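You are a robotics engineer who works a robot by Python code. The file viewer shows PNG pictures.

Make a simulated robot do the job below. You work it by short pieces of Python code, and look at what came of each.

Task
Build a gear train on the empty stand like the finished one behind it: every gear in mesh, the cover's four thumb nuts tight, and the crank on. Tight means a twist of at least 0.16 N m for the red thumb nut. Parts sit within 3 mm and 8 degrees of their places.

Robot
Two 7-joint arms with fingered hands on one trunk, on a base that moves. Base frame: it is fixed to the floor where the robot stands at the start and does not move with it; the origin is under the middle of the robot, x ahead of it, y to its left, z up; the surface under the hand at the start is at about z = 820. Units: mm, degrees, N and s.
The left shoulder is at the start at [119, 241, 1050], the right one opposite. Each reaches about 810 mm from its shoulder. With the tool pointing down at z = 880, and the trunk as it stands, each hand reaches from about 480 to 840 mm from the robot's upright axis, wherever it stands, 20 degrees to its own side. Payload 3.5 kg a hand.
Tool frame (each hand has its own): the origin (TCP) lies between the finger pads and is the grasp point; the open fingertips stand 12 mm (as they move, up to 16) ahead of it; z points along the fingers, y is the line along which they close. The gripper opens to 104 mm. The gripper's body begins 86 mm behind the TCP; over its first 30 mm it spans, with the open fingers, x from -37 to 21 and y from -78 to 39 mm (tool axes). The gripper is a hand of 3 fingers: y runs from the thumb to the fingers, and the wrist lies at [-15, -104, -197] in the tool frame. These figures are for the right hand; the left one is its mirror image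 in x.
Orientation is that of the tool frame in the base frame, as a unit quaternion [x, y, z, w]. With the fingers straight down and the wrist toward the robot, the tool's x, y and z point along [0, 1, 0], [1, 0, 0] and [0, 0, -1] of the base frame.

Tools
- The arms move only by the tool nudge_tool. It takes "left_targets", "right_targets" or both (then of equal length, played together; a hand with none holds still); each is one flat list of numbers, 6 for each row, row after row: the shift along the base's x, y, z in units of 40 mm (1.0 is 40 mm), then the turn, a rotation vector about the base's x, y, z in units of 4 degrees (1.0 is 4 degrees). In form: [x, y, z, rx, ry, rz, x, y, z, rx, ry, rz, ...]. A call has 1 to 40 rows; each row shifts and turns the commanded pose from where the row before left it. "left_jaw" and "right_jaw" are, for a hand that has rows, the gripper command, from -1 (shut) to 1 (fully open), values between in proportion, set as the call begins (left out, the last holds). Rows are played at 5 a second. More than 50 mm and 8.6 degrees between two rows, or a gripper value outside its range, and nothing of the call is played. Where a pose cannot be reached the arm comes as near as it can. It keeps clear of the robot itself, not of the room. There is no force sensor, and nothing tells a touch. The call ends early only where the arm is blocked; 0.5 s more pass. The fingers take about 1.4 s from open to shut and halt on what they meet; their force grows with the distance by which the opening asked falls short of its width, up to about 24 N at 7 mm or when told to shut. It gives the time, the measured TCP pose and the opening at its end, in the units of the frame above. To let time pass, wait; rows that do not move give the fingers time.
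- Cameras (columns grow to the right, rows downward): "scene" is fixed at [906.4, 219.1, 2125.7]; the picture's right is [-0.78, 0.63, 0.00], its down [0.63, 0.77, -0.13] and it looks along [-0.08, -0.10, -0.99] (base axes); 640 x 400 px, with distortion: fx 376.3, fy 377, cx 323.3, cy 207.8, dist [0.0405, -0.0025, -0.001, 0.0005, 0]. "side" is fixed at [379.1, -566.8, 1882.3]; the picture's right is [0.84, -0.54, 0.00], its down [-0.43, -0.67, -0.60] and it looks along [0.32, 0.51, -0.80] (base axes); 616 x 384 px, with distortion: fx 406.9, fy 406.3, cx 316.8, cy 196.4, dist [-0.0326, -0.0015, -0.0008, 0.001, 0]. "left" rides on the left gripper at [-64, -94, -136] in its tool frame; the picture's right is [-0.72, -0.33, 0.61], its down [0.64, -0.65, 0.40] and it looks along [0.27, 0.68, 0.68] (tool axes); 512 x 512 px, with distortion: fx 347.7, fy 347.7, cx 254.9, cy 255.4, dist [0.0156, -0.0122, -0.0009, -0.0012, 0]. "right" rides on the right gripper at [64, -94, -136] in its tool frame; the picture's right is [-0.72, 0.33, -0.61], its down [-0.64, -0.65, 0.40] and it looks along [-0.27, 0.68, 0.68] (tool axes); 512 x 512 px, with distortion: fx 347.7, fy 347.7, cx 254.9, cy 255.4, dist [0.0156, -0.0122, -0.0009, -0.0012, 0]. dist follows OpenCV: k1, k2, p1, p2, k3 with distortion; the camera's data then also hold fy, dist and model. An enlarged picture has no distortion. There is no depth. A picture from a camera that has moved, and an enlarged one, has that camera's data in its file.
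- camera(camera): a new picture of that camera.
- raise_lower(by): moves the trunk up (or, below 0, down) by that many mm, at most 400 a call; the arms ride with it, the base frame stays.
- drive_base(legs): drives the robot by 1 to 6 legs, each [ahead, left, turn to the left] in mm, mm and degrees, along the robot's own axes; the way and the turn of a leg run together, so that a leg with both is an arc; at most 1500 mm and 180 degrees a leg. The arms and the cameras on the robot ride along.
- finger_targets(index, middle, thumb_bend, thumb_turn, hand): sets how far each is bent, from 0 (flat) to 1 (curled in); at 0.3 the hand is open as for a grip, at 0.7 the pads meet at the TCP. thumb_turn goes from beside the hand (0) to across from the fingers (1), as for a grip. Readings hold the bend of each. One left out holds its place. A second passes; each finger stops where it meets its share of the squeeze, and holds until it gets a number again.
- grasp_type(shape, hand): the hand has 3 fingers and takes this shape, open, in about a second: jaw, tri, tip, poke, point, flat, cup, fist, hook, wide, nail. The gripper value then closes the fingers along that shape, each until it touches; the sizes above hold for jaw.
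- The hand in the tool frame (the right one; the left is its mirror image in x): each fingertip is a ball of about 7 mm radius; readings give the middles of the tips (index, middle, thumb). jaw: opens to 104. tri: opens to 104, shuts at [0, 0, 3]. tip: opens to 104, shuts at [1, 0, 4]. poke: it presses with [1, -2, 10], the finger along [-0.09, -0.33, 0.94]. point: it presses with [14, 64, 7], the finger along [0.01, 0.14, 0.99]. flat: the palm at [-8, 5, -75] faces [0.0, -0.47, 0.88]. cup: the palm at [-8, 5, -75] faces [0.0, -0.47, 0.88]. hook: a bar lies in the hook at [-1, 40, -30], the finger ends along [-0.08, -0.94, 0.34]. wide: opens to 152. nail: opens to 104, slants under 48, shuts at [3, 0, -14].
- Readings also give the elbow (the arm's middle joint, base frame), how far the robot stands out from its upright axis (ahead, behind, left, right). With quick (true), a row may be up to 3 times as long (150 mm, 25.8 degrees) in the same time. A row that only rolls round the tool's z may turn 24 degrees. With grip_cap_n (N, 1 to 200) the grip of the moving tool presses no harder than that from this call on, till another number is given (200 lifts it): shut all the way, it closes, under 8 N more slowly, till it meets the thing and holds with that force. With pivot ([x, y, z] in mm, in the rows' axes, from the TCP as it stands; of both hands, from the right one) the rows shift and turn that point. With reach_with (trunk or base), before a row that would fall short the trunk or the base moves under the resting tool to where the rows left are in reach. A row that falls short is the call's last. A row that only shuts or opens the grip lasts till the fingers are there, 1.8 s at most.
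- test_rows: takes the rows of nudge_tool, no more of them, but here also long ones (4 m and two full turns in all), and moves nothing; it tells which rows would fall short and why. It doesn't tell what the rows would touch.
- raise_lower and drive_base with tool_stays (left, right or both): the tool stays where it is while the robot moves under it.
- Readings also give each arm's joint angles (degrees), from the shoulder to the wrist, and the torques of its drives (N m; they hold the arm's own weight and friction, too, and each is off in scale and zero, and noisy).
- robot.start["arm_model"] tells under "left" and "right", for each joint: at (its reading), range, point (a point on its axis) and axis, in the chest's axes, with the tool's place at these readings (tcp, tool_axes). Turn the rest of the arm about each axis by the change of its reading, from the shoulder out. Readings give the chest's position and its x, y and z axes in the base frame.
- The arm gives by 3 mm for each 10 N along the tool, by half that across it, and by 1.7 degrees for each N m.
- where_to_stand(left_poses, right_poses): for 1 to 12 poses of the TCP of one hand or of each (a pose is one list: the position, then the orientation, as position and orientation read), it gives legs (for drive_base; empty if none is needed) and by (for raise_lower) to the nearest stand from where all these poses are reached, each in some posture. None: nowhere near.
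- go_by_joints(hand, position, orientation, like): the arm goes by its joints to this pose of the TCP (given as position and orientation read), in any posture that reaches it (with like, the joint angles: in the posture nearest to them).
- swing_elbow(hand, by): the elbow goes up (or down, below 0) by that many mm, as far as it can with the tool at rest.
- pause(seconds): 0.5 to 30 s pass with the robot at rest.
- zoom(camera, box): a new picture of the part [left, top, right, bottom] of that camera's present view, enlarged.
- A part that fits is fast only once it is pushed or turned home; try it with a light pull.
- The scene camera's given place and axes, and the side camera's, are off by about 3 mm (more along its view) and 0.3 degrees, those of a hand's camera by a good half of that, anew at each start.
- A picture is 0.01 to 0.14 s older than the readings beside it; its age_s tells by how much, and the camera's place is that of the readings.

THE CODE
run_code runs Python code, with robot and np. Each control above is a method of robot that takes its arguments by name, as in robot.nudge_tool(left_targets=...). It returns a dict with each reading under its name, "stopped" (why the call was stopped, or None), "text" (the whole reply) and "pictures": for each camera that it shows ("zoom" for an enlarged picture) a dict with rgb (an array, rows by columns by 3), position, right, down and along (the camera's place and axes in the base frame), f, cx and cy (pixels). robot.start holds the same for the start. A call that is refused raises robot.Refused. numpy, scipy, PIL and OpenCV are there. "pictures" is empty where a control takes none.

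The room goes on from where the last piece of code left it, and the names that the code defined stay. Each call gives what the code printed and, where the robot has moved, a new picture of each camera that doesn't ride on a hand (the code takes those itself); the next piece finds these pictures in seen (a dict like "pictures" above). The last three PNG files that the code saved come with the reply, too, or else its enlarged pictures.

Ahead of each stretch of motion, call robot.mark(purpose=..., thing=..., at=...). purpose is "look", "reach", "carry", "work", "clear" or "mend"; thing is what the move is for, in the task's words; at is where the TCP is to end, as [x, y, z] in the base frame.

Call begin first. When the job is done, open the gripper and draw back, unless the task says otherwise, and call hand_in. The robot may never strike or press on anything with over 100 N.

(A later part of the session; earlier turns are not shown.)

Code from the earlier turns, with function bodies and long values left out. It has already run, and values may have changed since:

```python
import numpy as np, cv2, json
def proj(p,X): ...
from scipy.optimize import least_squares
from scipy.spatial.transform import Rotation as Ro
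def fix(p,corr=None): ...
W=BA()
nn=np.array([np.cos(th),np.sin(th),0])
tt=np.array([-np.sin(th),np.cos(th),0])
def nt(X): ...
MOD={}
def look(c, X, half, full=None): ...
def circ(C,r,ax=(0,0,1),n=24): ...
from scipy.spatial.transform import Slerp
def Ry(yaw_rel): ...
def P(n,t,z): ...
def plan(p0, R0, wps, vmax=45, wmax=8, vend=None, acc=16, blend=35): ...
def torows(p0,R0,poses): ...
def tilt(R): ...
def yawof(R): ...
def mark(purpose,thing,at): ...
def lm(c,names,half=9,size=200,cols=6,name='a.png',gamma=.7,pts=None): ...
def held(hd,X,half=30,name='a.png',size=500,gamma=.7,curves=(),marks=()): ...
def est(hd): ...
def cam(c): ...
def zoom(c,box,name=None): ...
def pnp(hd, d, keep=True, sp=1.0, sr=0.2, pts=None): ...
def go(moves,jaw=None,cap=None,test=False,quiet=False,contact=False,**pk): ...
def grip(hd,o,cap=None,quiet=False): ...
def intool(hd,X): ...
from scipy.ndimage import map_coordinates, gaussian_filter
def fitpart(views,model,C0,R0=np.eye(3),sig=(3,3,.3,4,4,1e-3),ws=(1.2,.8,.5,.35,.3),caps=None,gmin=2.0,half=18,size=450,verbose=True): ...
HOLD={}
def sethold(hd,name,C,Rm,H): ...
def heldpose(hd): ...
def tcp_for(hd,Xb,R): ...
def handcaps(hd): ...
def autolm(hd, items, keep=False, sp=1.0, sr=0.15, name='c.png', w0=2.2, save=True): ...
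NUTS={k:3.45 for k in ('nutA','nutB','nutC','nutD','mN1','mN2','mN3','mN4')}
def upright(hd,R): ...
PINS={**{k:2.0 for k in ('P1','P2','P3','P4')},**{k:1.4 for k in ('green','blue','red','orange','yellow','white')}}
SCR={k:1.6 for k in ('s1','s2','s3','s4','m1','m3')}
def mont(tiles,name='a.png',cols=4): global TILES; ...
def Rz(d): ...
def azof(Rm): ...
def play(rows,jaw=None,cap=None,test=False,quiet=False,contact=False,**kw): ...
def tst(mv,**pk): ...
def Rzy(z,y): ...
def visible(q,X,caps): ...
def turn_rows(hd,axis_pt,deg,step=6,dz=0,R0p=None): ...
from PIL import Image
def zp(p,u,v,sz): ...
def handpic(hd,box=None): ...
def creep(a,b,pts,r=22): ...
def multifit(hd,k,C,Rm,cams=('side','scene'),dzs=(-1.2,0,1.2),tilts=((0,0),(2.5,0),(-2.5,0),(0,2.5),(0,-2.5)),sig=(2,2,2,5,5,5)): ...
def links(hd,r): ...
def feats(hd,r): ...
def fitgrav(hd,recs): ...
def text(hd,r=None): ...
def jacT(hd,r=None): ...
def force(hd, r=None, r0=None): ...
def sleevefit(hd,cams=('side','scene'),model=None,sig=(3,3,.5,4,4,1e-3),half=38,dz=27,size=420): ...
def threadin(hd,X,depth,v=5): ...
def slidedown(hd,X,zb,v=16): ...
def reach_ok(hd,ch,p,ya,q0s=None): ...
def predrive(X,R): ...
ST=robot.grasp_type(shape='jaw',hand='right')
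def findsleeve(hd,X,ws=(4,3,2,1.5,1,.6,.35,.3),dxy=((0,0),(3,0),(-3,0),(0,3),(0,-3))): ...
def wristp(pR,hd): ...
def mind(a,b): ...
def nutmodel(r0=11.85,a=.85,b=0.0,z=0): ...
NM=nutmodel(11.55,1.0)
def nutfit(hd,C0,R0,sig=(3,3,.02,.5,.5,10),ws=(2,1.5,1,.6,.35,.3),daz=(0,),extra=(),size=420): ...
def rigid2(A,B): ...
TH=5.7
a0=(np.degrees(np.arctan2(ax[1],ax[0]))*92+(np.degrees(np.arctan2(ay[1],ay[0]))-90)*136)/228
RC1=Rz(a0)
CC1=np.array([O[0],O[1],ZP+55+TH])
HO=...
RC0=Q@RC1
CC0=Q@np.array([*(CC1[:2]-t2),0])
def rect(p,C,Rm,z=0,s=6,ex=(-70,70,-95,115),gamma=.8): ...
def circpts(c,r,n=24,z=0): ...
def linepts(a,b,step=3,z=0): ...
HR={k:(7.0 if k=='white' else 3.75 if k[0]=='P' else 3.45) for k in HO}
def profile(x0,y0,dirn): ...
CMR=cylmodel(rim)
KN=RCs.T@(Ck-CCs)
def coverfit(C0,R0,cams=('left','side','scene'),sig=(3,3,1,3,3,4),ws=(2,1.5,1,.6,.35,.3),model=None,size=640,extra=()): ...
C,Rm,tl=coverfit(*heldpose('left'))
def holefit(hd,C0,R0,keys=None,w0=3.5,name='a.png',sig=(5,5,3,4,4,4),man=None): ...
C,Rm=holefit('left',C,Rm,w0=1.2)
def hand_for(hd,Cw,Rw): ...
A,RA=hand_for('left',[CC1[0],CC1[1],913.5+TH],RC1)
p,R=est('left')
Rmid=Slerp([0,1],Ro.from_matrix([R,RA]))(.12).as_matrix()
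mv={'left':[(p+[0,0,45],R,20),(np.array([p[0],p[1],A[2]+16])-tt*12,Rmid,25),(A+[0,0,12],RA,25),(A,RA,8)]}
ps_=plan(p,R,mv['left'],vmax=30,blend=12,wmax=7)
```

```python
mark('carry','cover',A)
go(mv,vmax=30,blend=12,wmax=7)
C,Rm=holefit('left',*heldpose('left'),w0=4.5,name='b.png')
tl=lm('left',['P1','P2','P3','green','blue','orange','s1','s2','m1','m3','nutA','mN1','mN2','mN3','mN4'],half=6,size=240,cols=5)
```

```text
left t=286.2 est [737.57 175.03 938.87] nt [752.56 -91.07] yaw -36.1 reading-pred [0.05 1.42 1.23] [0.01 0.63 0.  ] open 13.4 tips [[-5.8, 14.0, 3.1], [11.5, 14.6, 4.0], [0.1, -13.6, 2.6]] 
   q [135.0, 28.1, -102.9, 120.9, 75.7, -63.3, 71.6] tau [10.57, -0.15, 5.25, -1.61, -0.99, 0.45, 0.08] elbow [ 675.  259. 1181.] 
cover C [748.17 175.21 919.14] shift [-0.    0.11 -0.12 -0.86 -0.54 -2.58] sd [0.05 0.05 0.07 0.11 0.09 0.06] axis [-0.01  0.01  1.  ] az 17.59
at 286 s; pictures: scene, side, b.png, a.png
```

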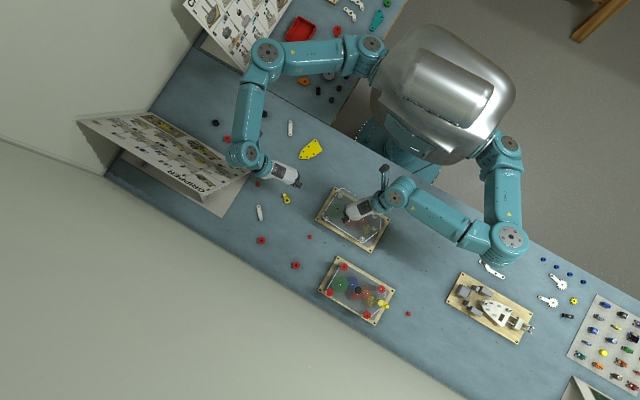

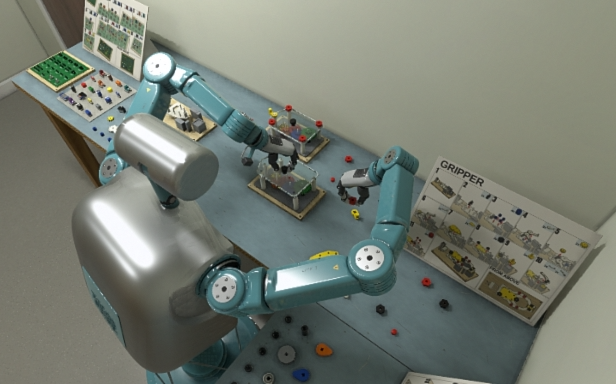

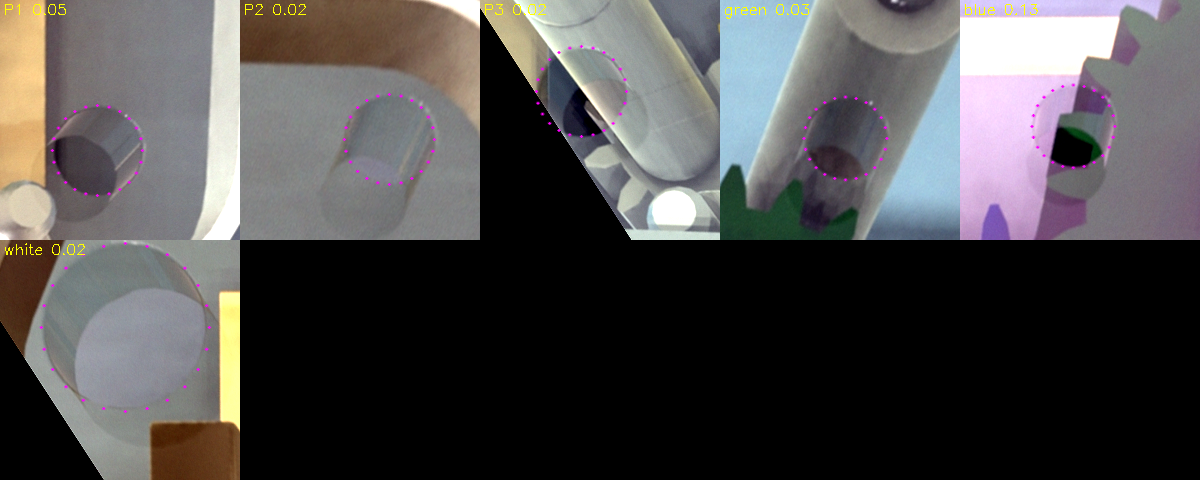

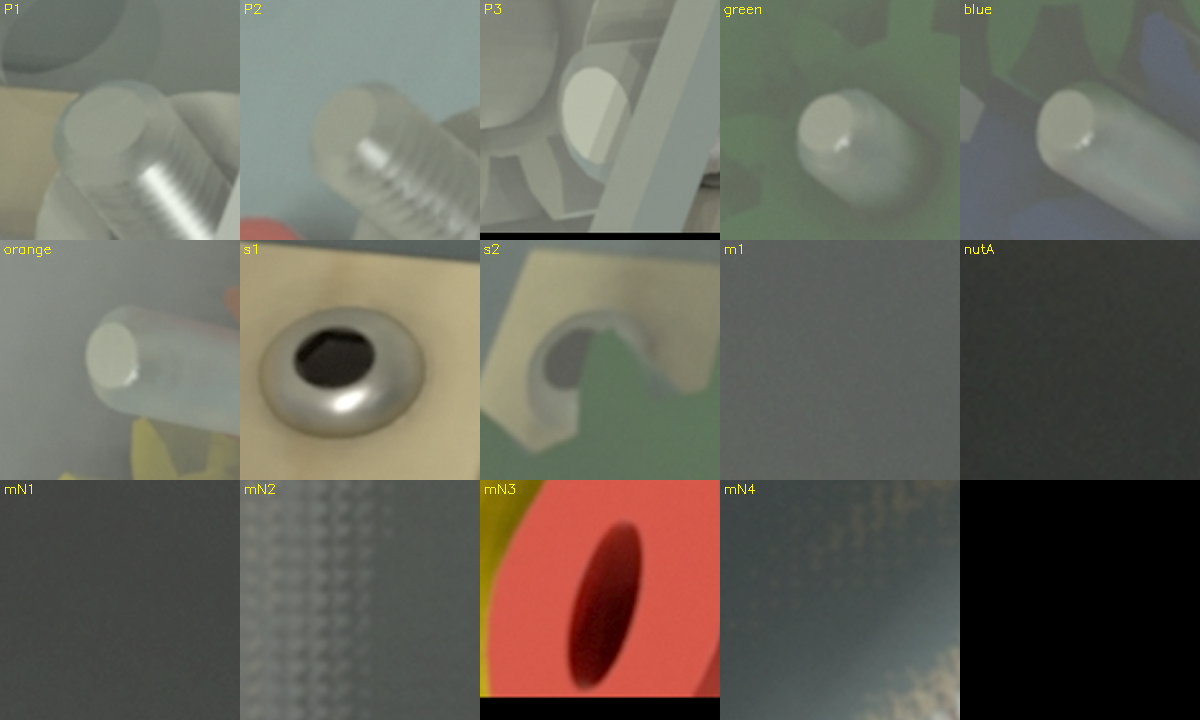

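```python
HOLD['left'].update(c=intool('left',C),R=est('left')[1].T@Rm)
pnp('left',{'P1':(104,119),'P2':(346,119),'P3':(594,115),'green':(826,121),'blue':(1066,119),'orange':(111,355),'s1':(334,358),'mN3':(605,605)},keep=False,sr=.2)
def coverr():
    C,Rm=heldpose('left'); print('hole - pin (n,t,z of underside):',{k:tuple(np.round([*nt(C+Rm@(HO[k]-[0,0,TH])-W[k])],2).tolist()) for k in ('P1','P2','P3','P4','white')},'az err %.2f'%(azof(Rm)-a0))
coverr()
A,RA=hand_for('left',[CC1[0],CC1[1],909.5+TH],RC1)
go({'left':[(A,RA,4)]},wmax=2,vmax=8,acc=4)
C,Rm=holefit('left',*heldpose('left'),w0=3,name='b.png'); HOLD['left'].update(c=intool('left',C),R=est('left')[1].T@Rm)
LMC={'P1':2.0,'P2':2.0,'green':1.4,'blue':1.4,'orange':1.4,'s1':1.6,'mN3':3.45}
d=autolm('left',LMC,sr=.2); coverr()
```

```text
pnp left shift [-0.6  -0.47  0.24  0.11  0.12 -0.11] sd [0.1  0.07 0.11 0.04 0.08 0.02] res mm 0.2 -> p [736.97 174.57 939.11] yaw -36.22 tilt 1.70
hole - pin (n,t,z of underside): {'P1': (-3.99, 2.18, 11.92), 'P2': (-4.1, -2.15, 11.89), 'P3': (2.4, 2.0, 10.07), 'P4': (2.29, -2.32, 10.07), 'white': (3.3, 0.24, 35.9)} az err -2.69
left t=287.5 est [737.91 174.09 935.03] nt [752.55 -92.08] yaw -33.6 reading-pred [1.43 0.9  2.12] [-0.22  0.14 -0.21] open 13.8 tips [[-5.9, 14.3, 4.6], [11.5, 14.6, 4.0], [0.1, -13.6, 2.6]] 
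   q [135.0, 26.6, -103.3, 120.6, 75.1, -65.1, 74.6] tau [10.48, -0.1, 5.36, -1.98, -0.95, 0.37, -0.02] elbow [ 674.  254. 1182.] 
cover C [748.36 174.91 915.33] shift [ 0.01 -0.12  0.08  0.29  0.08  0.78] sd [0.05 0.05 0.08 0.11 0.12 0.06] axis [ 0.   -0.01  1.  ] az 20.94
pnp left shift [-0.09 -0.2   0.6  -0.09  0.05 -0.18] sd [0.12 0.07 0.12 0.04 0.09 0.03] res mm 0.19 -> p [737.82 173.89 935.63] yaw -33.73 tilt 1.92
hole - pin (n,t,z of underside): {'P1': (0.5, -0.8, 7.32), 'P2': (0.5, 0.14, 7.21), 'P3': (-0.9, -0.81, 7.86), 'P4': (-0.9, 0.13, 7.78), 'white': (-1.11, -0.43, 34.01)} az err 0.59
at 287 s; pictures: scene, side, b.png, c.png
```

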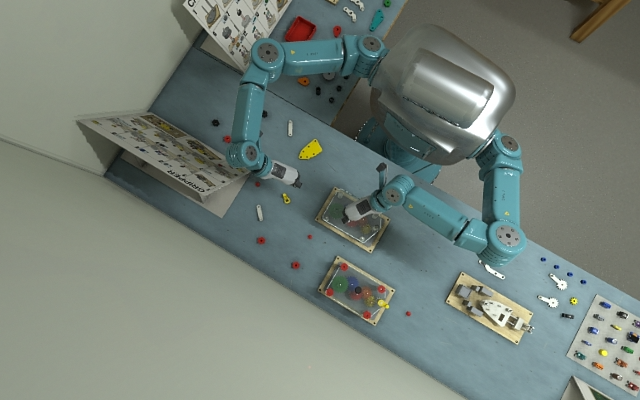

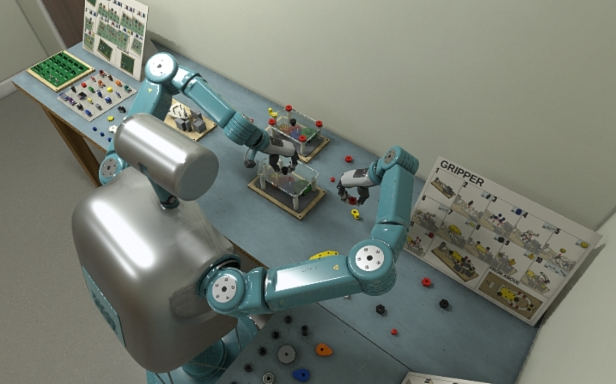

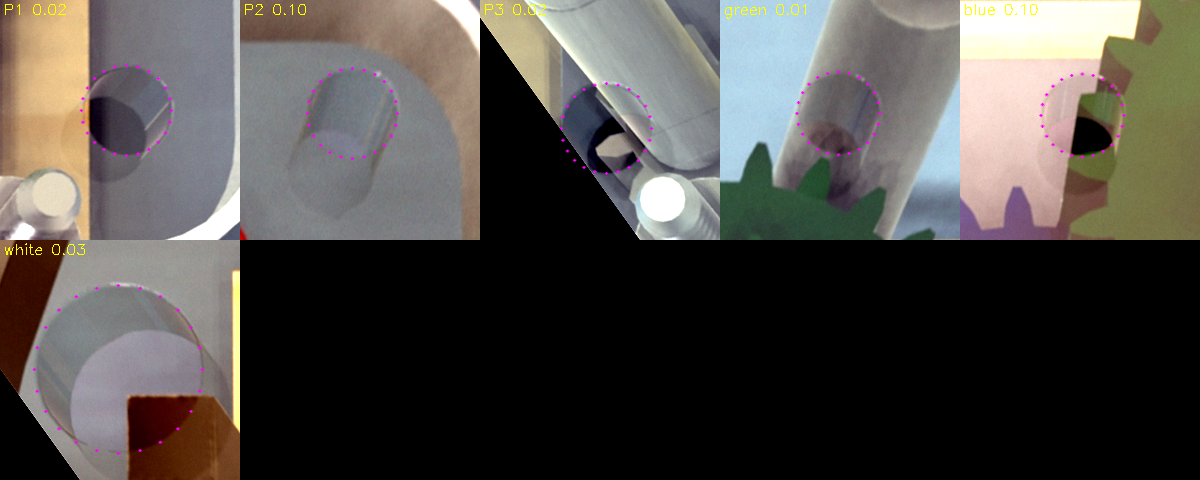

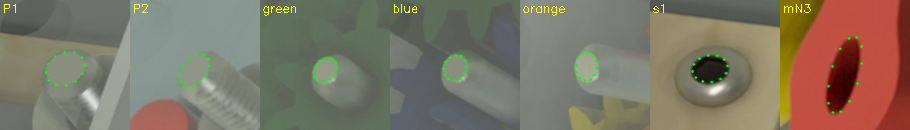

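```python
p,R=est('left'); Rw=Rz(-.3)@RC1
a,Ra=hand_for('left',[CC1[0],CC1[1],908.3+TH],Rw); b,_=hand_for('left',[CC1[0],CC1[1],898.5+TH],Rw); r0=ST
poses=[(a,Ra)]+plan(a,Ra,[(b,Ra,3.5)])
play({'left':torows(p,R,poses)}); print('force',force('left',ST,r0))
C,Rm=holefit('left',*heldpose('left'),w0=3,name='b.png'); HOLD['left'].update(c=intool('left',C),R=est('left')[1].T@Rm)
d=autolm('left',{k:v for k,v in LMC.items() if k[0]!='P'},sr=.2); coverr()
ts=[held(c,W[k],12,size=300) for c,k in (('left','P1'),('left','P2'),('left','P3'),('side','P1'),('side','P2'),('side','P3'),('scene','P4'),('right','P1'))]; mont(ts,'a.png',4)
```

```text
left t=289.0 est [737.84 174.5  923.93] nt [752.63 -91.67] yaw -34.6 reading-pred [0.88 0.68 1.91] [-0.11  0.09  0.23] open 13.8 tips [[-5.9, 14.3, 4.6], [11.5, 14.6, 4.0], [0.1, -13.6, 2.6]] 
   q [133.5, 27.0, -104.1, 121.4, 72.6, -64.1, 75.2] tau [10.61, -0.01, 5.49, -1.91, -0.77, 0.43, -0.05] elbow [ 679.  255. 1172.] 
force [-0.75  0.21  0.46]
cover C [748.73 174.43 903.11] shift [ 0.39 -0.59 -1.13  3.57 -3.28  0.9 ] sd [0.09 0.08 0.09 0.25 0.22 0.12] axis [-0.06 -0.06  1.  ] az 20.70
pnp left shift [-0.22 -0.26  0.2  -0.01 -0.19 -0.01] sd [0.18 0.11 0.15 0.06 0.15 0.04] res mm 0.09 -> p [737.62 174.24 924.14] yaw -34.62 tilt 1.99
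hole - pin (n,t,z of underside): {'P1': (1.35, -1.07, -11.14), 'P2': (1.07, -0.22, -3.94), 'P3': (-0.29, -1.17, -6.09), 'P4': (-0.58, -0.32, 1.14), 'white': (-0.65, -0.84, 23.67)} az err 0.53
at 289 s; pictures: scene, side, b.png, c.png, a.png
```

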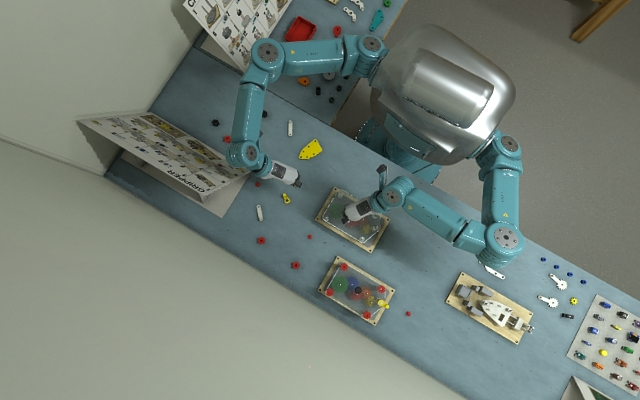

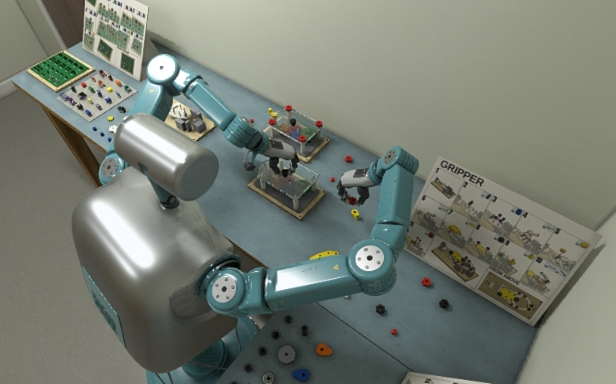

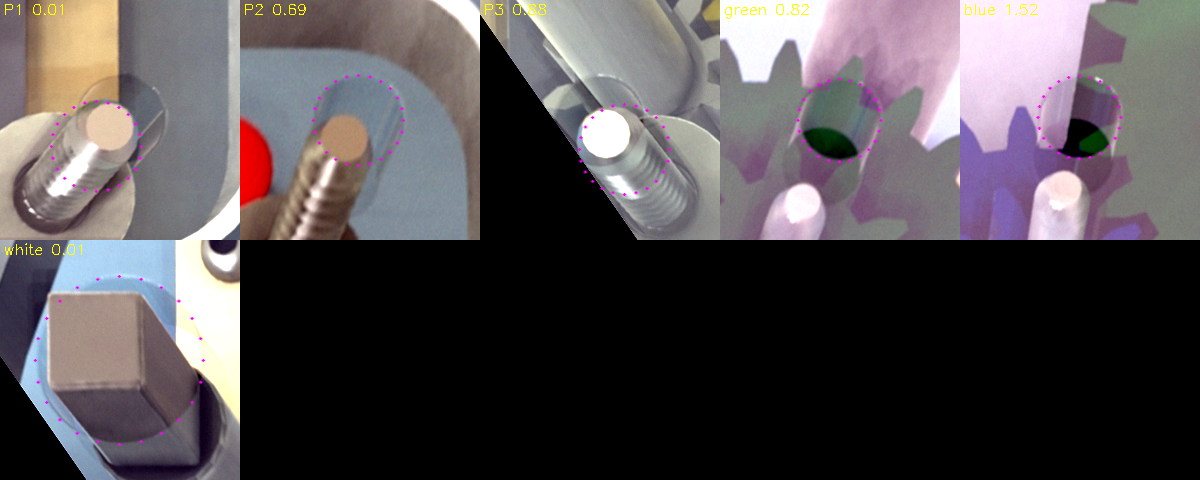

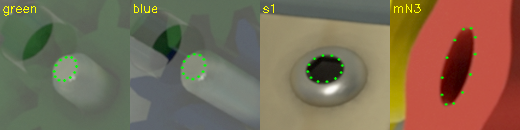

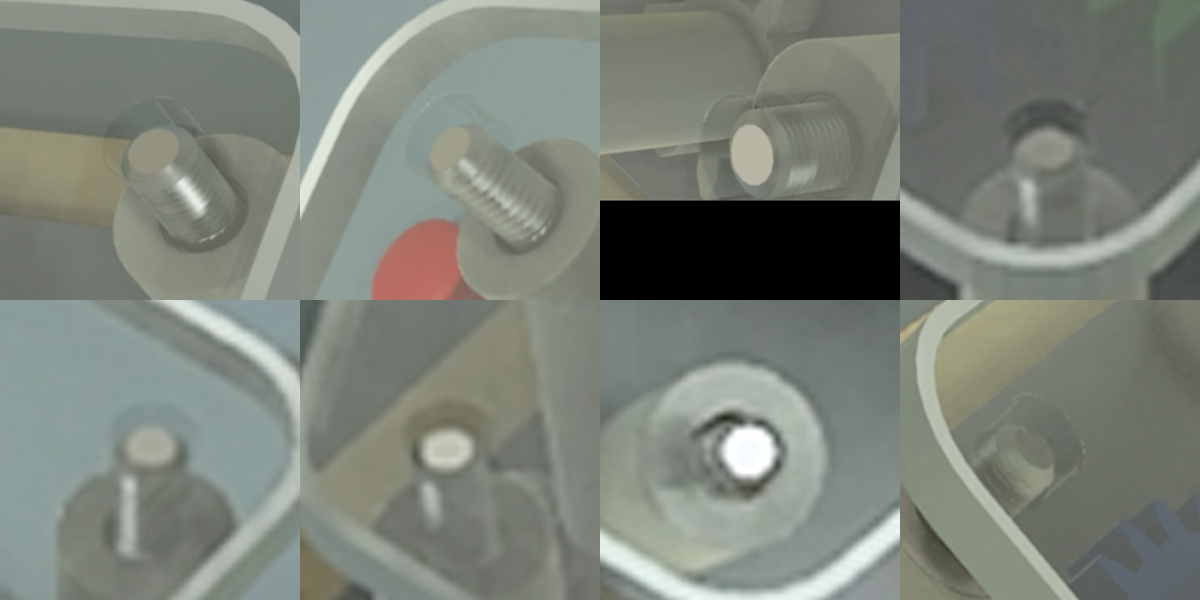

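```python
p,R=est('left'); r0=ST
go({'left':[(p-[0,0,6.6],R,3)]}); print('force',force('left',ST,r0))
ts=[held(c,W[k]-[0,0,4],14,size=300) for c,k in (('left','P1'),('left','P2'),('left','P3'),('left','green'),('side','P1'),('side','P2'),('side','P3'),('right','P1'))]; mont(ts,'a.png',4)
C,Rm,tl=coverfit(CC1,RC1,cams=('side','scene'),sig=(1,1,1,1,1,1),ws=(1,.6,.35,.3),size=600); mont(tl,'b.png',2)
```

```text
left t=289.9 est [737.66 174.24 917.51] nt [752.38 -91.85] yaw -34.6 reading-pred [1.58 1.16 0.06] [-0.09  0.27  0.22] open 13.8 tips [[-5.9, 14.3, 4.6], [11.5, 14.6, 4.0], [0.1, -13.6, 2.6]] 
   q [132.6, 26.9, -104.6, 121.7, 71.2, -63.9, 75.9] tau [10.87, -0.14, 5.32, -1.45, -1.01, 0.34, 0.05] elbow [ 676.  252. 1171.] 
force [ 0.65 -0.27 -0.28]
fit C [748.9  174.75 897.32] shift [ 0.58 -0.3  -0.71] rot [-0.2   0.03 -0.21] axis [0. 0. 1.] sd [0.05 0.07 0.12 0.12 0.11 0.06] inliers [(169, 280, 0.073), (150, 280, 0.107)]
at 290 s; pictures: scene, side, a.png, b.png
```

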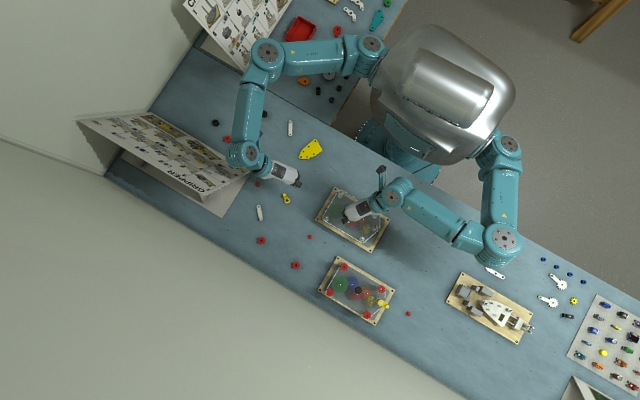

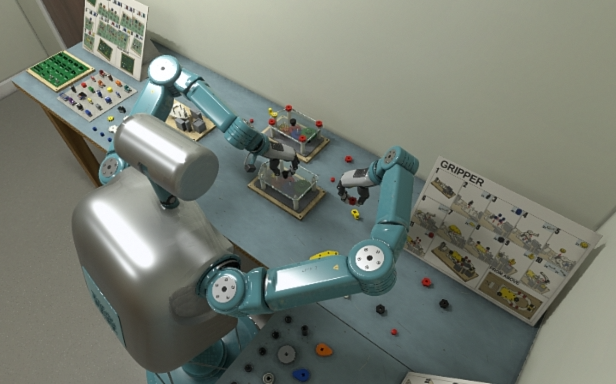

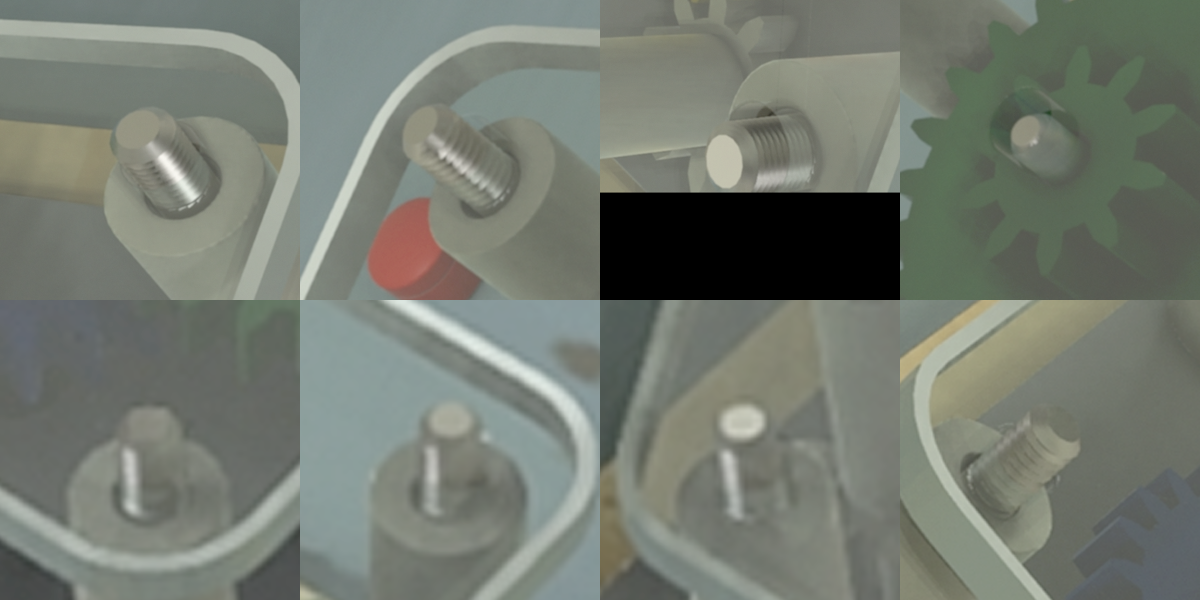

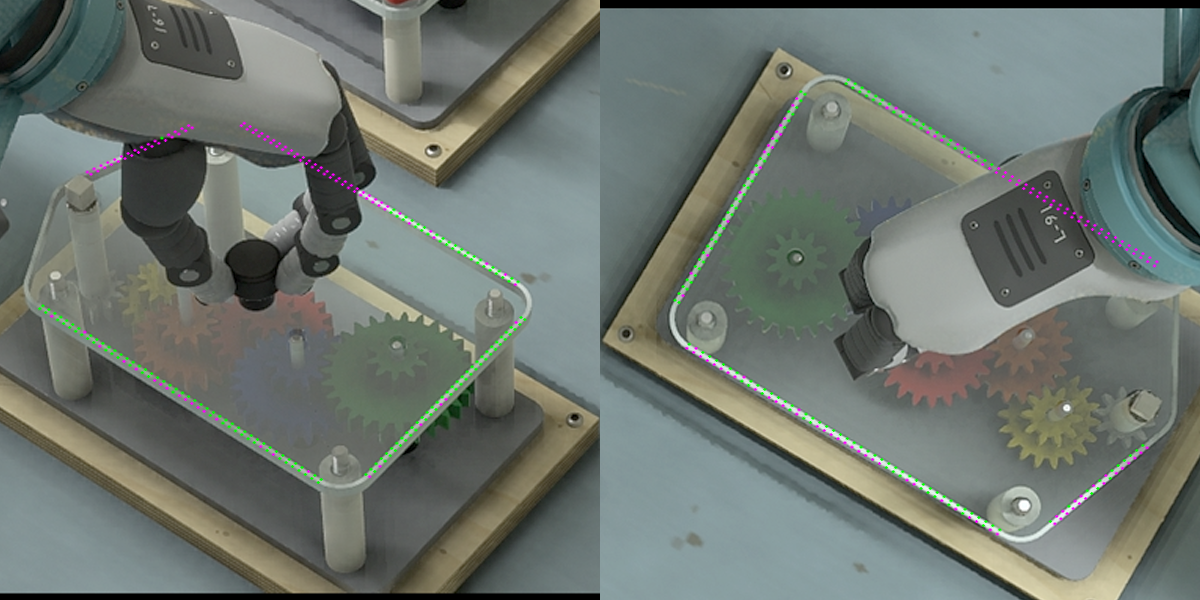

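```python
print(MOD['right']['rng'].T)
p,R=est('left'); mark('clear','cover',p+[0,0,40])
grip('left',36,quiet=True)
pr,Rr=est('right'); RR=upright('right',Ry(120)); A=tcp_for('right',W['P1']+[0,0,6],RR)
LP=P(740,190,985); RLP=Ry(-60)
mv={'left':[(p+[0,0,18],R,14),(p+[0,0,50],R,30),(LP,RLP,40)],
    'right':[(pr+tt*14,Rr,2.5),(A+[0,0,22]-tt*10,RR,22),(A,RR,9)]}
print(tst(mv,blend=14))
rows={hd:plan(*est(hd),w,blend=14) for hd,w in mv.items()}
for i in range(0,max(len(v) for v in rows.values()),2):
    a=rows['right'][min(i,len(rows['right'])-1)]; b=rows['left'][min(i,len(rows['left'])-1)]; print(i,nt(a[0]).round(),nt(b[0]).round(),round(mind(a,b)))
rr=torows(pr,Rr,plan(pr,Rr,mv['right'],blend=14))[:]
def tst_rows(hd,rows):
    t=robot.test_rows(**{hd+'_targets':[float(x) for x in np.concatenate(rows)]})['text']; return 'ok' if 'every row' in t else t.split('\n')[0][:300]
r1=torows(pr,Rr,[(A,RR)])
for deg in (-150,-180,-210): print(deg,tst_rows('right',list(r1)+list(turn_rows('right',W['P1'],deg,step=15,R0p=(A,RR)))))
```

```text
[[ -66.  -23. -147.    2. -164. -115. -172.]
 [ 170.  147.  147.  144.  164.  115.  172.]]
ok
0 [ 770. -328.  950.] [752. -92. 925.] 147
2 [ 770. -324.  950.] [752. -91. 960.] 142
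4 [ 770. -319.  950.] [749. -23. 972.] 203
6 [ 767. -310.  950.] [746.  52. 976.] 266
8 [ 752. -271.  948.] [743. 127. 981.] 302
10 [ 737. -232.  946.] [740. 183. 985.] 318
12 [ 721. -192.  944.] [740. 190. 985.] 289
14 [ 714. -171.  934.] [740. 190. 985.] 271
16 [ 714. -164.  921.] [740. 190. 985.] 267
-150 right hand would fall short: row 11 (row 11: the arm would meet the other arm; short by 1.0 mm and 6.0 degrees; the last pose is in reach with the trunk moved by -100.0 mm; with reach_with the robot looks for a place from which the rows are in reach)
-180 right hand would fall short: row 11, 12, 13 (row 11: the arm would meet the other arm; short by 1.0 mm and 6.0 degrees; the last pose is in reach with the trunk moved by -100.0 mm; with reach_with the robot looks for a place from which the rows are in reach)
-210 right hand would fall short: row 11, 12, 13, 14, 15 (row 11: the arm would meet the other arm; short by 1.0 mm and 6.0 degrees; the last pose is in reach with the trunk moved by -100.0 mm; with reach_with the robot looks for a place from which the rows are in reach)
at 292 s; pictures: scene, side
```

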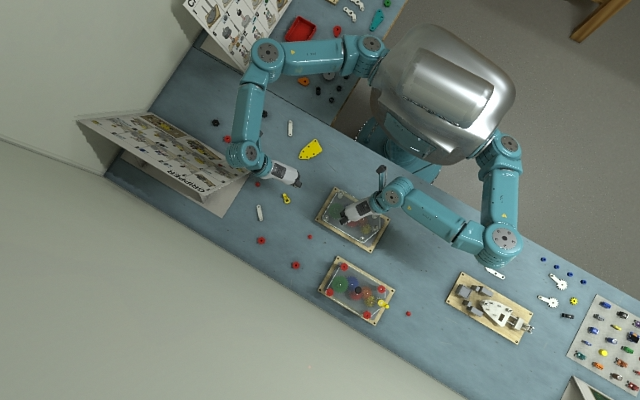

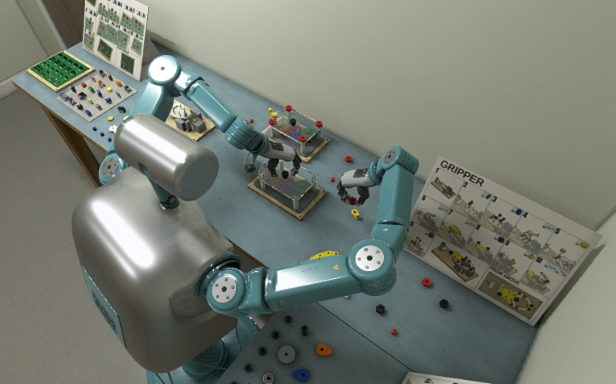

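```python
for k in ('P1',):
  for y0 in (140,160,180,200):
    RR=upright('right',Ry(y0)); A=tcp_for('right',W[k]+[0,0,6],RR)
    r1=torows(pr,Rr,plan(pr,Rr,[(A+[0,0,10],RR),(A,RR)],vmax=60,wmax=20)); print(k,y0,tst_rows('right',list(r1)+list(turn_rows('right',W[k],10-y0,step=15,R0p=(A,RR)))))
print([l for l in ST['text'].split('\n') if 'allow' in l])
```

```text
P1 140 ok
P1 160 ok
P1 180 ok
P1 200 ok
["left joints allow a turn about the tool's z of: [210.0, -150.0]"]
at 292 s; pictures: scene, side
```

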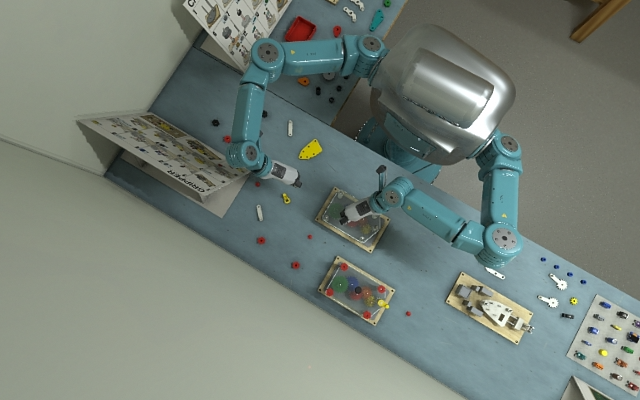

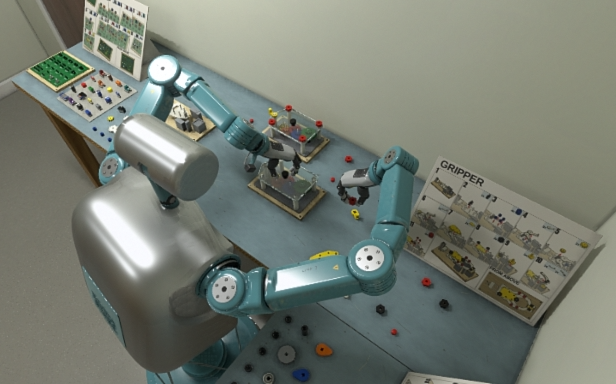

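```python
RR=upright('right',Ry(160)); A=tcp_for('right',W['P1']+[0,0,5],RR); RLP=Ry(-70)
mv={'left':[(p+[0,0,18],R,14),(p+[0,0,50],R,30),(LP,RLP,40)],
    'right':[(pr+tt*25,upright('right',Ry(125)),18),(A+[0,0,22]-tt*10,RR,22),(A,RR,9)]}
mark('carry','thumb nut',A)
go(mv,blend=14)
Cn,Rn,tl=nutfit('right',*heldpose('right'),sig=(3,3,.02,4,4,15),daz=(-10,0,10)); 
def showview(hd,name='b.png',S=800):
    pl=cam(hd); q=fix(pl); im=cv2.resize(pl['rgb'],(S,S),interpolation=cv2.INTER_CUBIC)
    for k in list(PINS)+list(SCR)+list(NUTS):
        if (W[k]-q['position'])@q['along']>20:
            u,v=(proj(q,W[k])[0]+.5)*S/512
            if 0<u<S and 0<v<S: cv2.circle(im,(int(u),int(v)),2,(255,0,255),-1); cv2.putText(im,k,(int(u)+5,int(v)-5),0,.5,(255,0,255),1)
    Image.fromarray(im).save(name)
showview('right','b.png'); showview('left','c.png')
mont(tl+[held(c,W['P1']+[0,0,6],24,size=420) for c in ('left','side')],'a.png',3)
```

```text
left t=296.2 est [628.63 434.41 984.91] nt [740.14 189.98] yaw -69.9 reading-pred [1.   1.31 0.4 ] [-0.11 -0.04  0.35] open 35.5 tips [[-6.7, 25.1, 4.3], [11.1, 25.0, 3.7], [0.2, -26.8, 2.7]] 
   q [135.2, 81.4, -95.4, 116.3, 119.9, -75.0, -24.0] tau [6.64, -3.23, 4.94, -0.78, 0.39, 0.7, 0.01] elbow [ 518.  457. 1087.] 
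right t=296.2 est [728.29  92.13 919.73] nt [ 715.16 -165.64] yaw 160.0 reading-pred [-1.98  0.14  0.63] [0.22 0.25 0.07] open 16.3 tips [[7.6, 13.8, 3.9], [-11.6, 14.5, 3.8], [0.3, -17.3, 2.9]] 
   q [118.8, 14.9, -97.7, 75.5, 139.9, -100.2, -105.5] tau [10.18, 0.06, 6.59, -0.97, 0.44, -0.23, 0.06] elbow [ 627. -391. 1113.] 
nut score 346 C [728.14  95.27 920.66] in tool [-3.14  0.15 -0.91] axis in tool [ 0.01  0.04 -1.  ] az -176.5
at 296 s; pictures: scene, side, b.png, c.png, a.png
```

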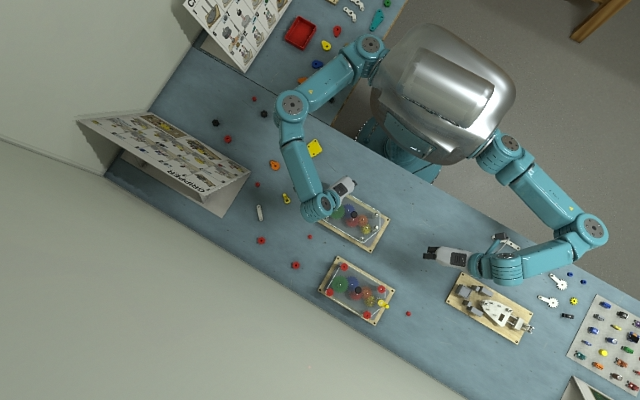

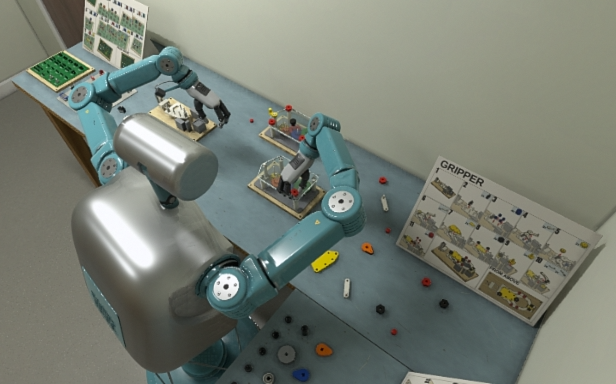

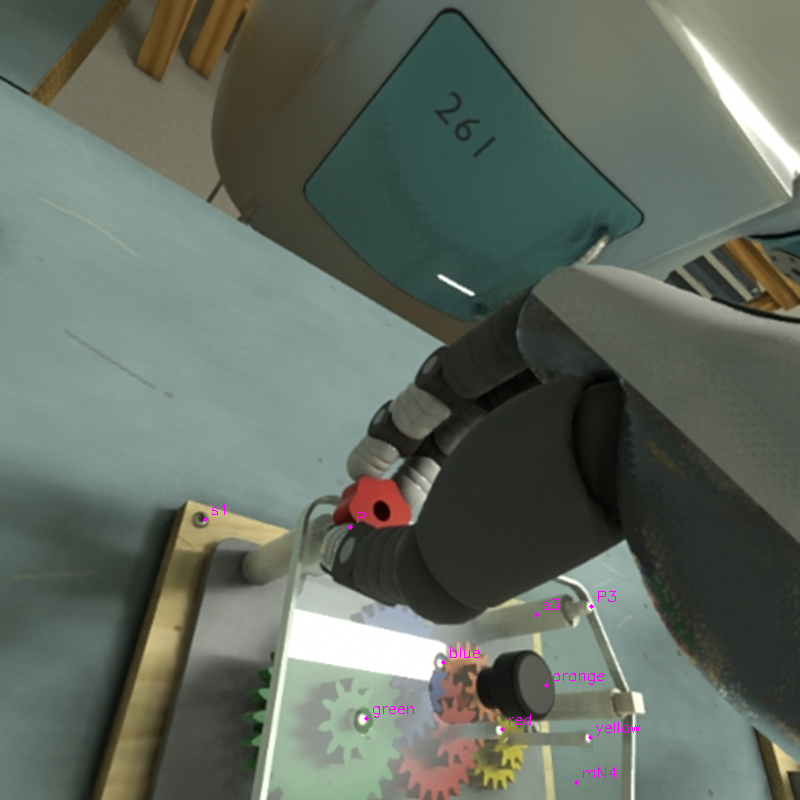

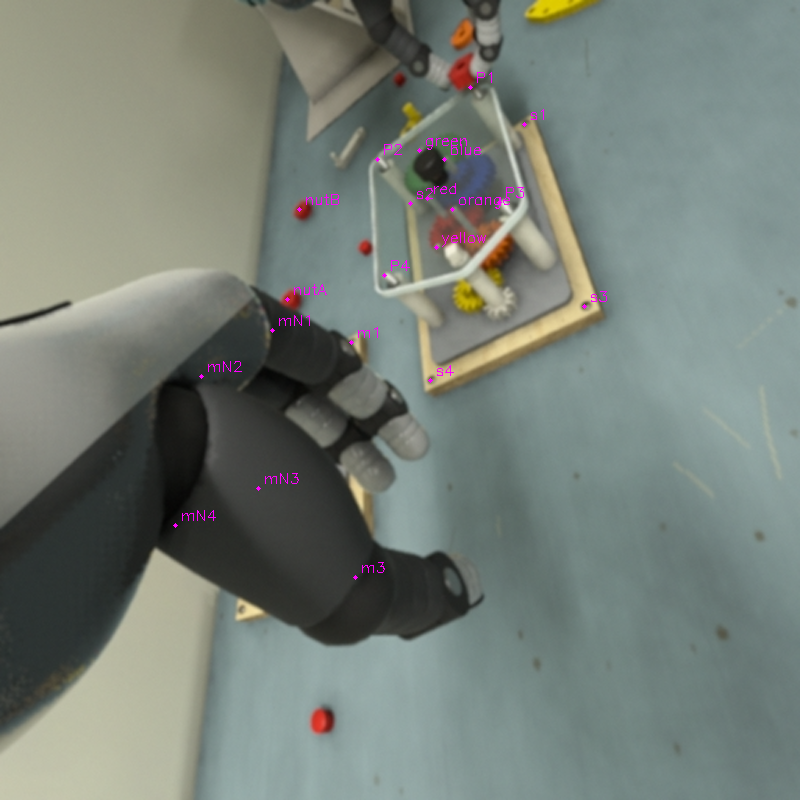

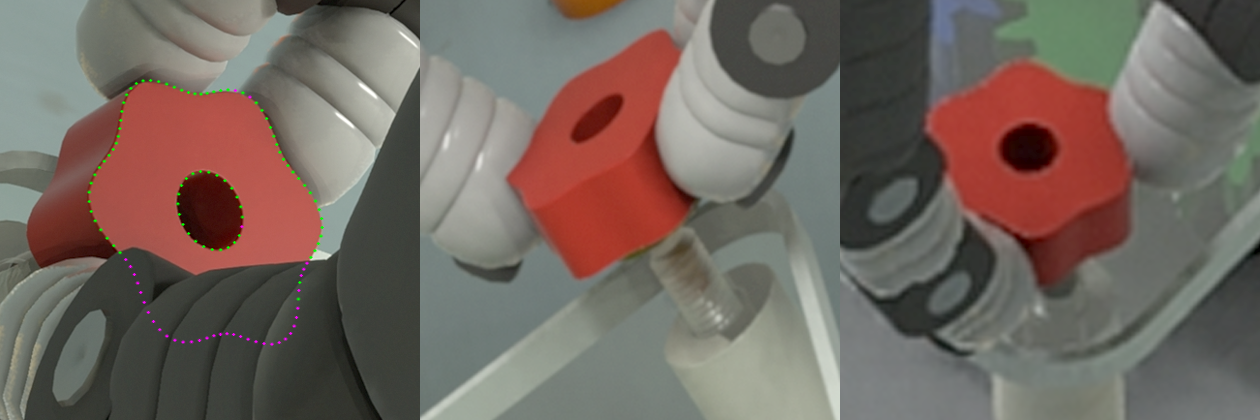

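```python
d=autolm('left',{'s3':1.6,'s4':1.6,'s1':1.6,'P2':2.0,'P4':2.0,'P3':2.0,'nutA':3.45,'nutB':3.45},sr=.15,name='b.png')
d=autolm('right',{'s1':1.6,'green':1.4,'blue':1.4,'P3':2.0,'yellow':1.4},sr=.15,w0=3)
def nutmulti(hd,C0,R0,cams=('left','side'),sig=(3,3,2,4,4,10),size=420):
    Ca,Ra,_=nutfit(hd,C0,R0,sig=(3,3,.02,4,4,15),daz=(-8,0,8))
    vs=[look(c,Ca-[0,0,4],20) for c in (hd,)+tuple(cams)]
    C,Rm,tl=fitpart(vs,NM,Ca,Ra,sig=sig,ws=(1.2,.8,.5,.35,.3),half=18,size=size,gmin=1.2); print('  in tool',intool(hd,C),'bottom',C-Rm[:,2]*13.2,'az %.1f'%azof(Rm)); return C,Rm,tl
Cn,Rn,tl=nutmulti('right',*heldpose('right')); print(W['P1']); mont(tl,'a.png',3)
```

```text
pnp left shift [ 0.92 -0.23 -1.42 -0.04 -0.14  0.12] sd [0.14 0.19 0.29 0.04 0.03 0.02] res mm 0.48 -> p [629.56 434.18 983.49] yaw -69.78 tilt 0.17
pnp right shift [-0.67  1.05  0.15  0.02  0.12 -0.1 ] sd [0.17 0.27 0.37 0.14 0.12 0.13] res mm 0.05 -> p [727.61  93.18 919.89] yaw 159.93 tilt 1.39
nut score 315 C [727.48  96.32 920.82] in tool [-3.15  0.15 -0.91] axis in tool [ 0.01  0.04 -1.  ] az -176.6
fit C [726.82  96.78 919.81] shift [-0.66  0.46 -1.  ] rot [ 1.01  1.05 -0.47] axis [ 0.   -0.03  1.  ] sd [0.08 0.07 0.06 0.43 0.7  0.84] inliers [(76, 120, 0.084), (64, 120, 0.082), (42, 120, 0.109)]
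  in tool [-3.6   0.78  0.11] bottom [726.81  97.23 906.62] az -177.1
[728.59  95.34 902.69]
at 296 s; pictures: b.png, c.png, a.png
```

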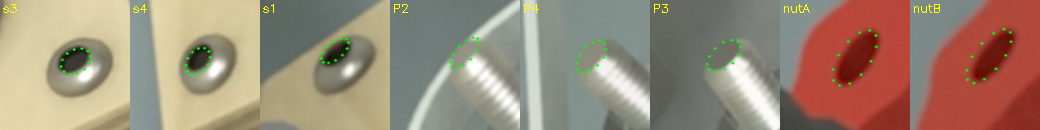

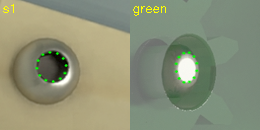

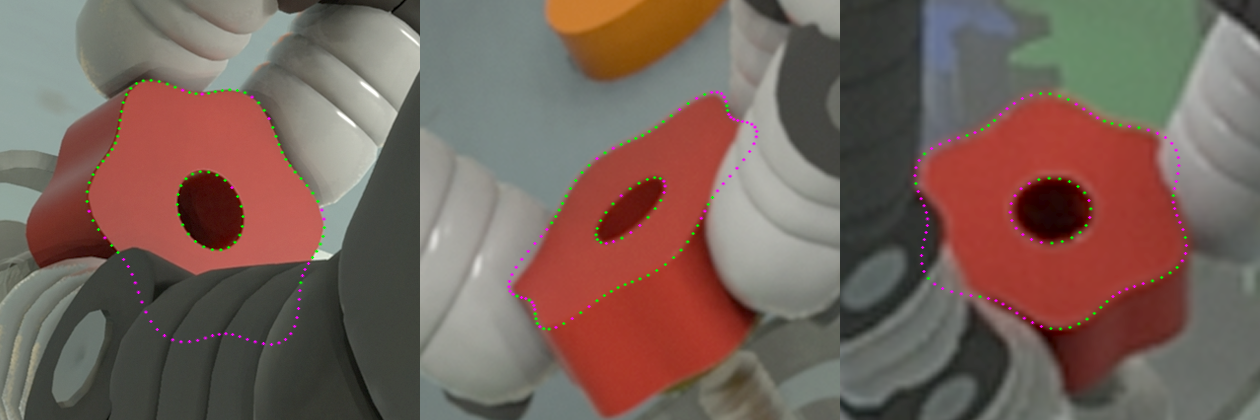

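```python
sethold('right','nutC',Cn,Rn,13.2)
pr,Rr=est('right'); RR=upright('right',Rr); A=tcp_for('right',W['P1']+[0,0,1.5],RR)
go({'right':[(A,RR,3)]})
d=autolm('right',{'s1':1.6,'green':1.4,'blue':1.4,'P3':2.0,'yellow':1.4},sr=.15,save=False)
Cn,Rn,tl=nutmulti('right',*heldpose('right')); print(W['P1']); mont(tl+[held('left',W['P1']+[0,0,3],16,size=420)],'a.png',4)
```

```text
in tool: top [-3.6   0.78  0.11] bottom [-3.99  0.48 13.3 ]
right t=297.3 est [729.4   91.7  917.65] nt [ 716.06 -166.43] yaw 159.9 reading-pred [ 0.22 -0.44  2.81] [0.3  0.07 0.  ] open 16.3 tips [[7.6, 13.8, 3.9], [-11.6, 14.5, 3.8], [0.3, -17.3, 2.9]] 
   q [118.7, 13.7, -98.2, 73.6, 139.6, -101.8, -105.2] tau [10.06, -0.25, 6.25, -1.05, 0.5, -0.33, 0.04] elbow [ 629. -382. 1114.] 
pnp right shift [ 0.89  0.34  0.41 -0.02  0.01 -0.01] sd [0.17 0.26 0.37 0.14 0.11 0.12] res mm 0.02 -> p [730.29  92.04 918.05] yaw 159.88 tilt 2.13
nut score 333 C [729.43  95.65 917.86] in tool [-3.62  0.84  0.11] axis in tool [ 0.02  0.03 -1.  ] az -176.8
fit C [729.66  95.51 918.17] shift [ 0.22 -0.14  0.31] rot [ 0.8  -0.09 -0.3 ] axis [-0.01 -0.    1.  ] sd [0.07 0.07 0.06 0.43 0.65 0.87] inliers [(72, 120, 0.073), (59, 120, 0.08), (52, 120, 0.111)]
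  in tool [-3.46  0.63 -0.2 ] bottom [729.77  95.54 904.97] az -177.1
[728.59  95.34 902.69]
at 297 s; pictures: scene, side, a.png
```

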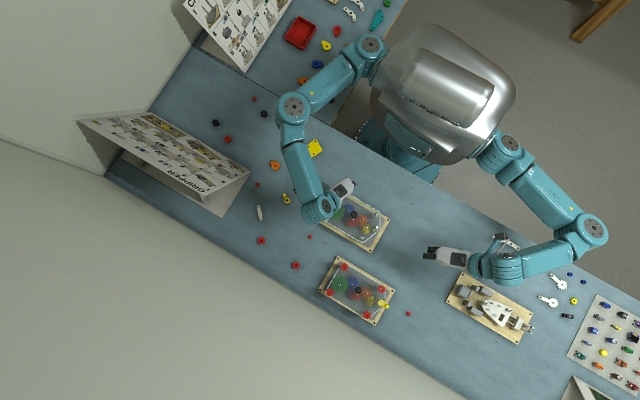

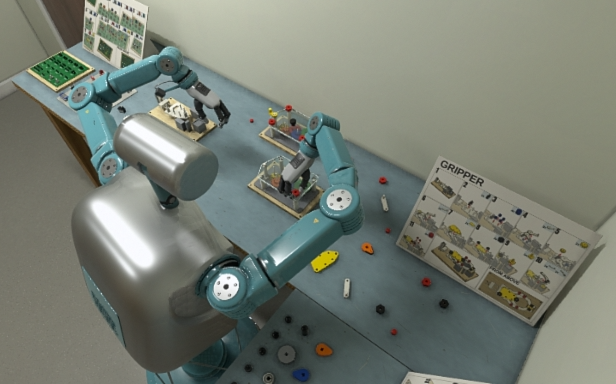

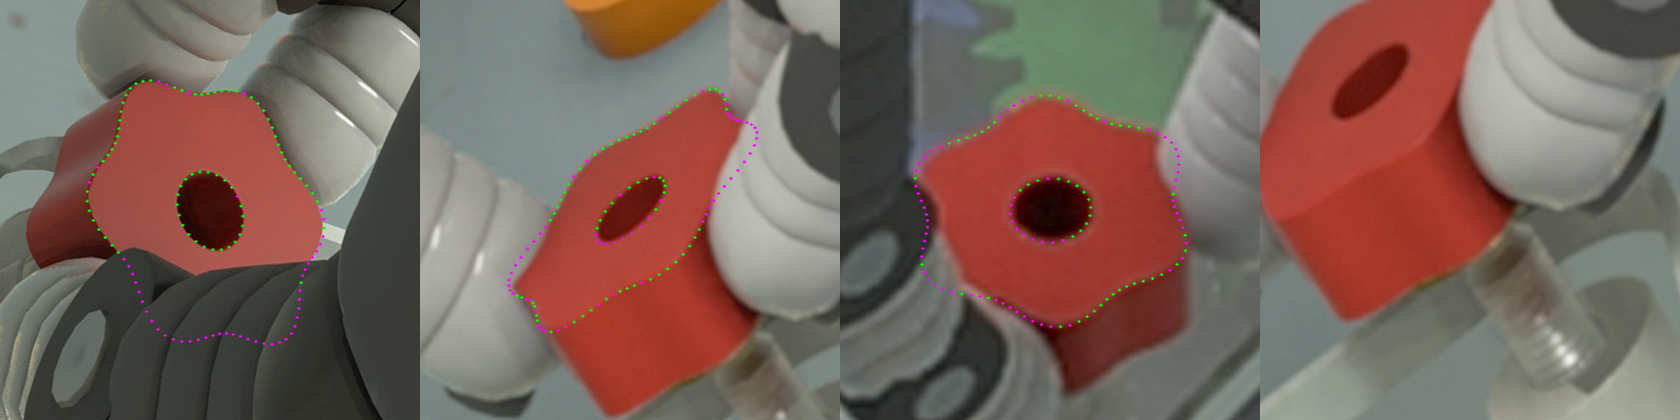

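```python
sethold('right','nutC',Cn,Rn,13.2)
pr,Rr=est('right'); e=W['P1']-(Cn-Rn[:,2]*13.2); a=pr+[e[0]*.8,e[1]*.8,-.8]; b=a-[0,0,3.6]; r0=ST
mark('carry','thumb nut',b)
play({'right':torows(pr,Rr,[(a,Rr),(a,Rr),((a+b)/2,Rr),(b,Rr)])},contact=True); print('force',force('right',ST,r0))
d=autolm('right',{'s1':1.6,'green':1.4,'blue':1.4,'P3':2.0,'yellow':1.4},sr=.15,save=False)
Cn,Rn,tl=nutmulti('right',*heldpose('right')); print(W['P1']); mont(tl+[held('left',W['P1']+[0,0,3],16,size=420)],'a.png',4)
```

```text
in tool: top [-3.46  0.63 -0.2 ] bottom [-3.88  0.21 12.98]
right t=298.5 est [729.35  91.88 913.65] nt [ 716.07 -166.24] yaw 159.9 reading-pred [-0.85 -0.38  0.65] [-0.19 -0.42  0.18] open 16.6 tips [[6.2, 14.1, 3.9], [-11.6, 14.5, 3.8], [0.3, -17.3, 2.9]] 
   q [118.3, 13.6, -98.4, 74.1, 138.9, -101.3, -104.8] tau [10.27, 0.7, 6.61, -0.9, 0.35, 0.22, 0.04] elbow [ 629. -383. 1113.] 
force [1.53 1.22 0.39]
pnp right shift [ 0.38 -0.19  0.25 -0.   -0.1   0.09] sd [0.17 0.25 0.36 0.14 0.12 0.13] res mm 0.04 -> p [729.73  91.69 913.9 ] yaw 159.97 tilt 2.07
nut score 337 C [728.8   95.24 914.02] in tool [-3.55  0.91 -0.2 ] axis in tool [ 0.02  0.02 -1.  ] az -176.5
fit C [728.43  95.61 913.4 ] shift [-0.38  0.36 -0.62] rot [ 0.42  0.34 -0.42] axis [0. 0. 1.] sd [0.08 0.07 0.06 0.46 0.62 0.86] inliers [(64, 120, 0.081), (61, 120, 0.088), (35, 120, 0.108)]
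  in tool [-3.93  1.27  0.42] bottom [728.39  95.61 900.2 ] az -176.9
[728.59  95.34 902.69]
at 298 s; pictures: scene, side, a.png
```

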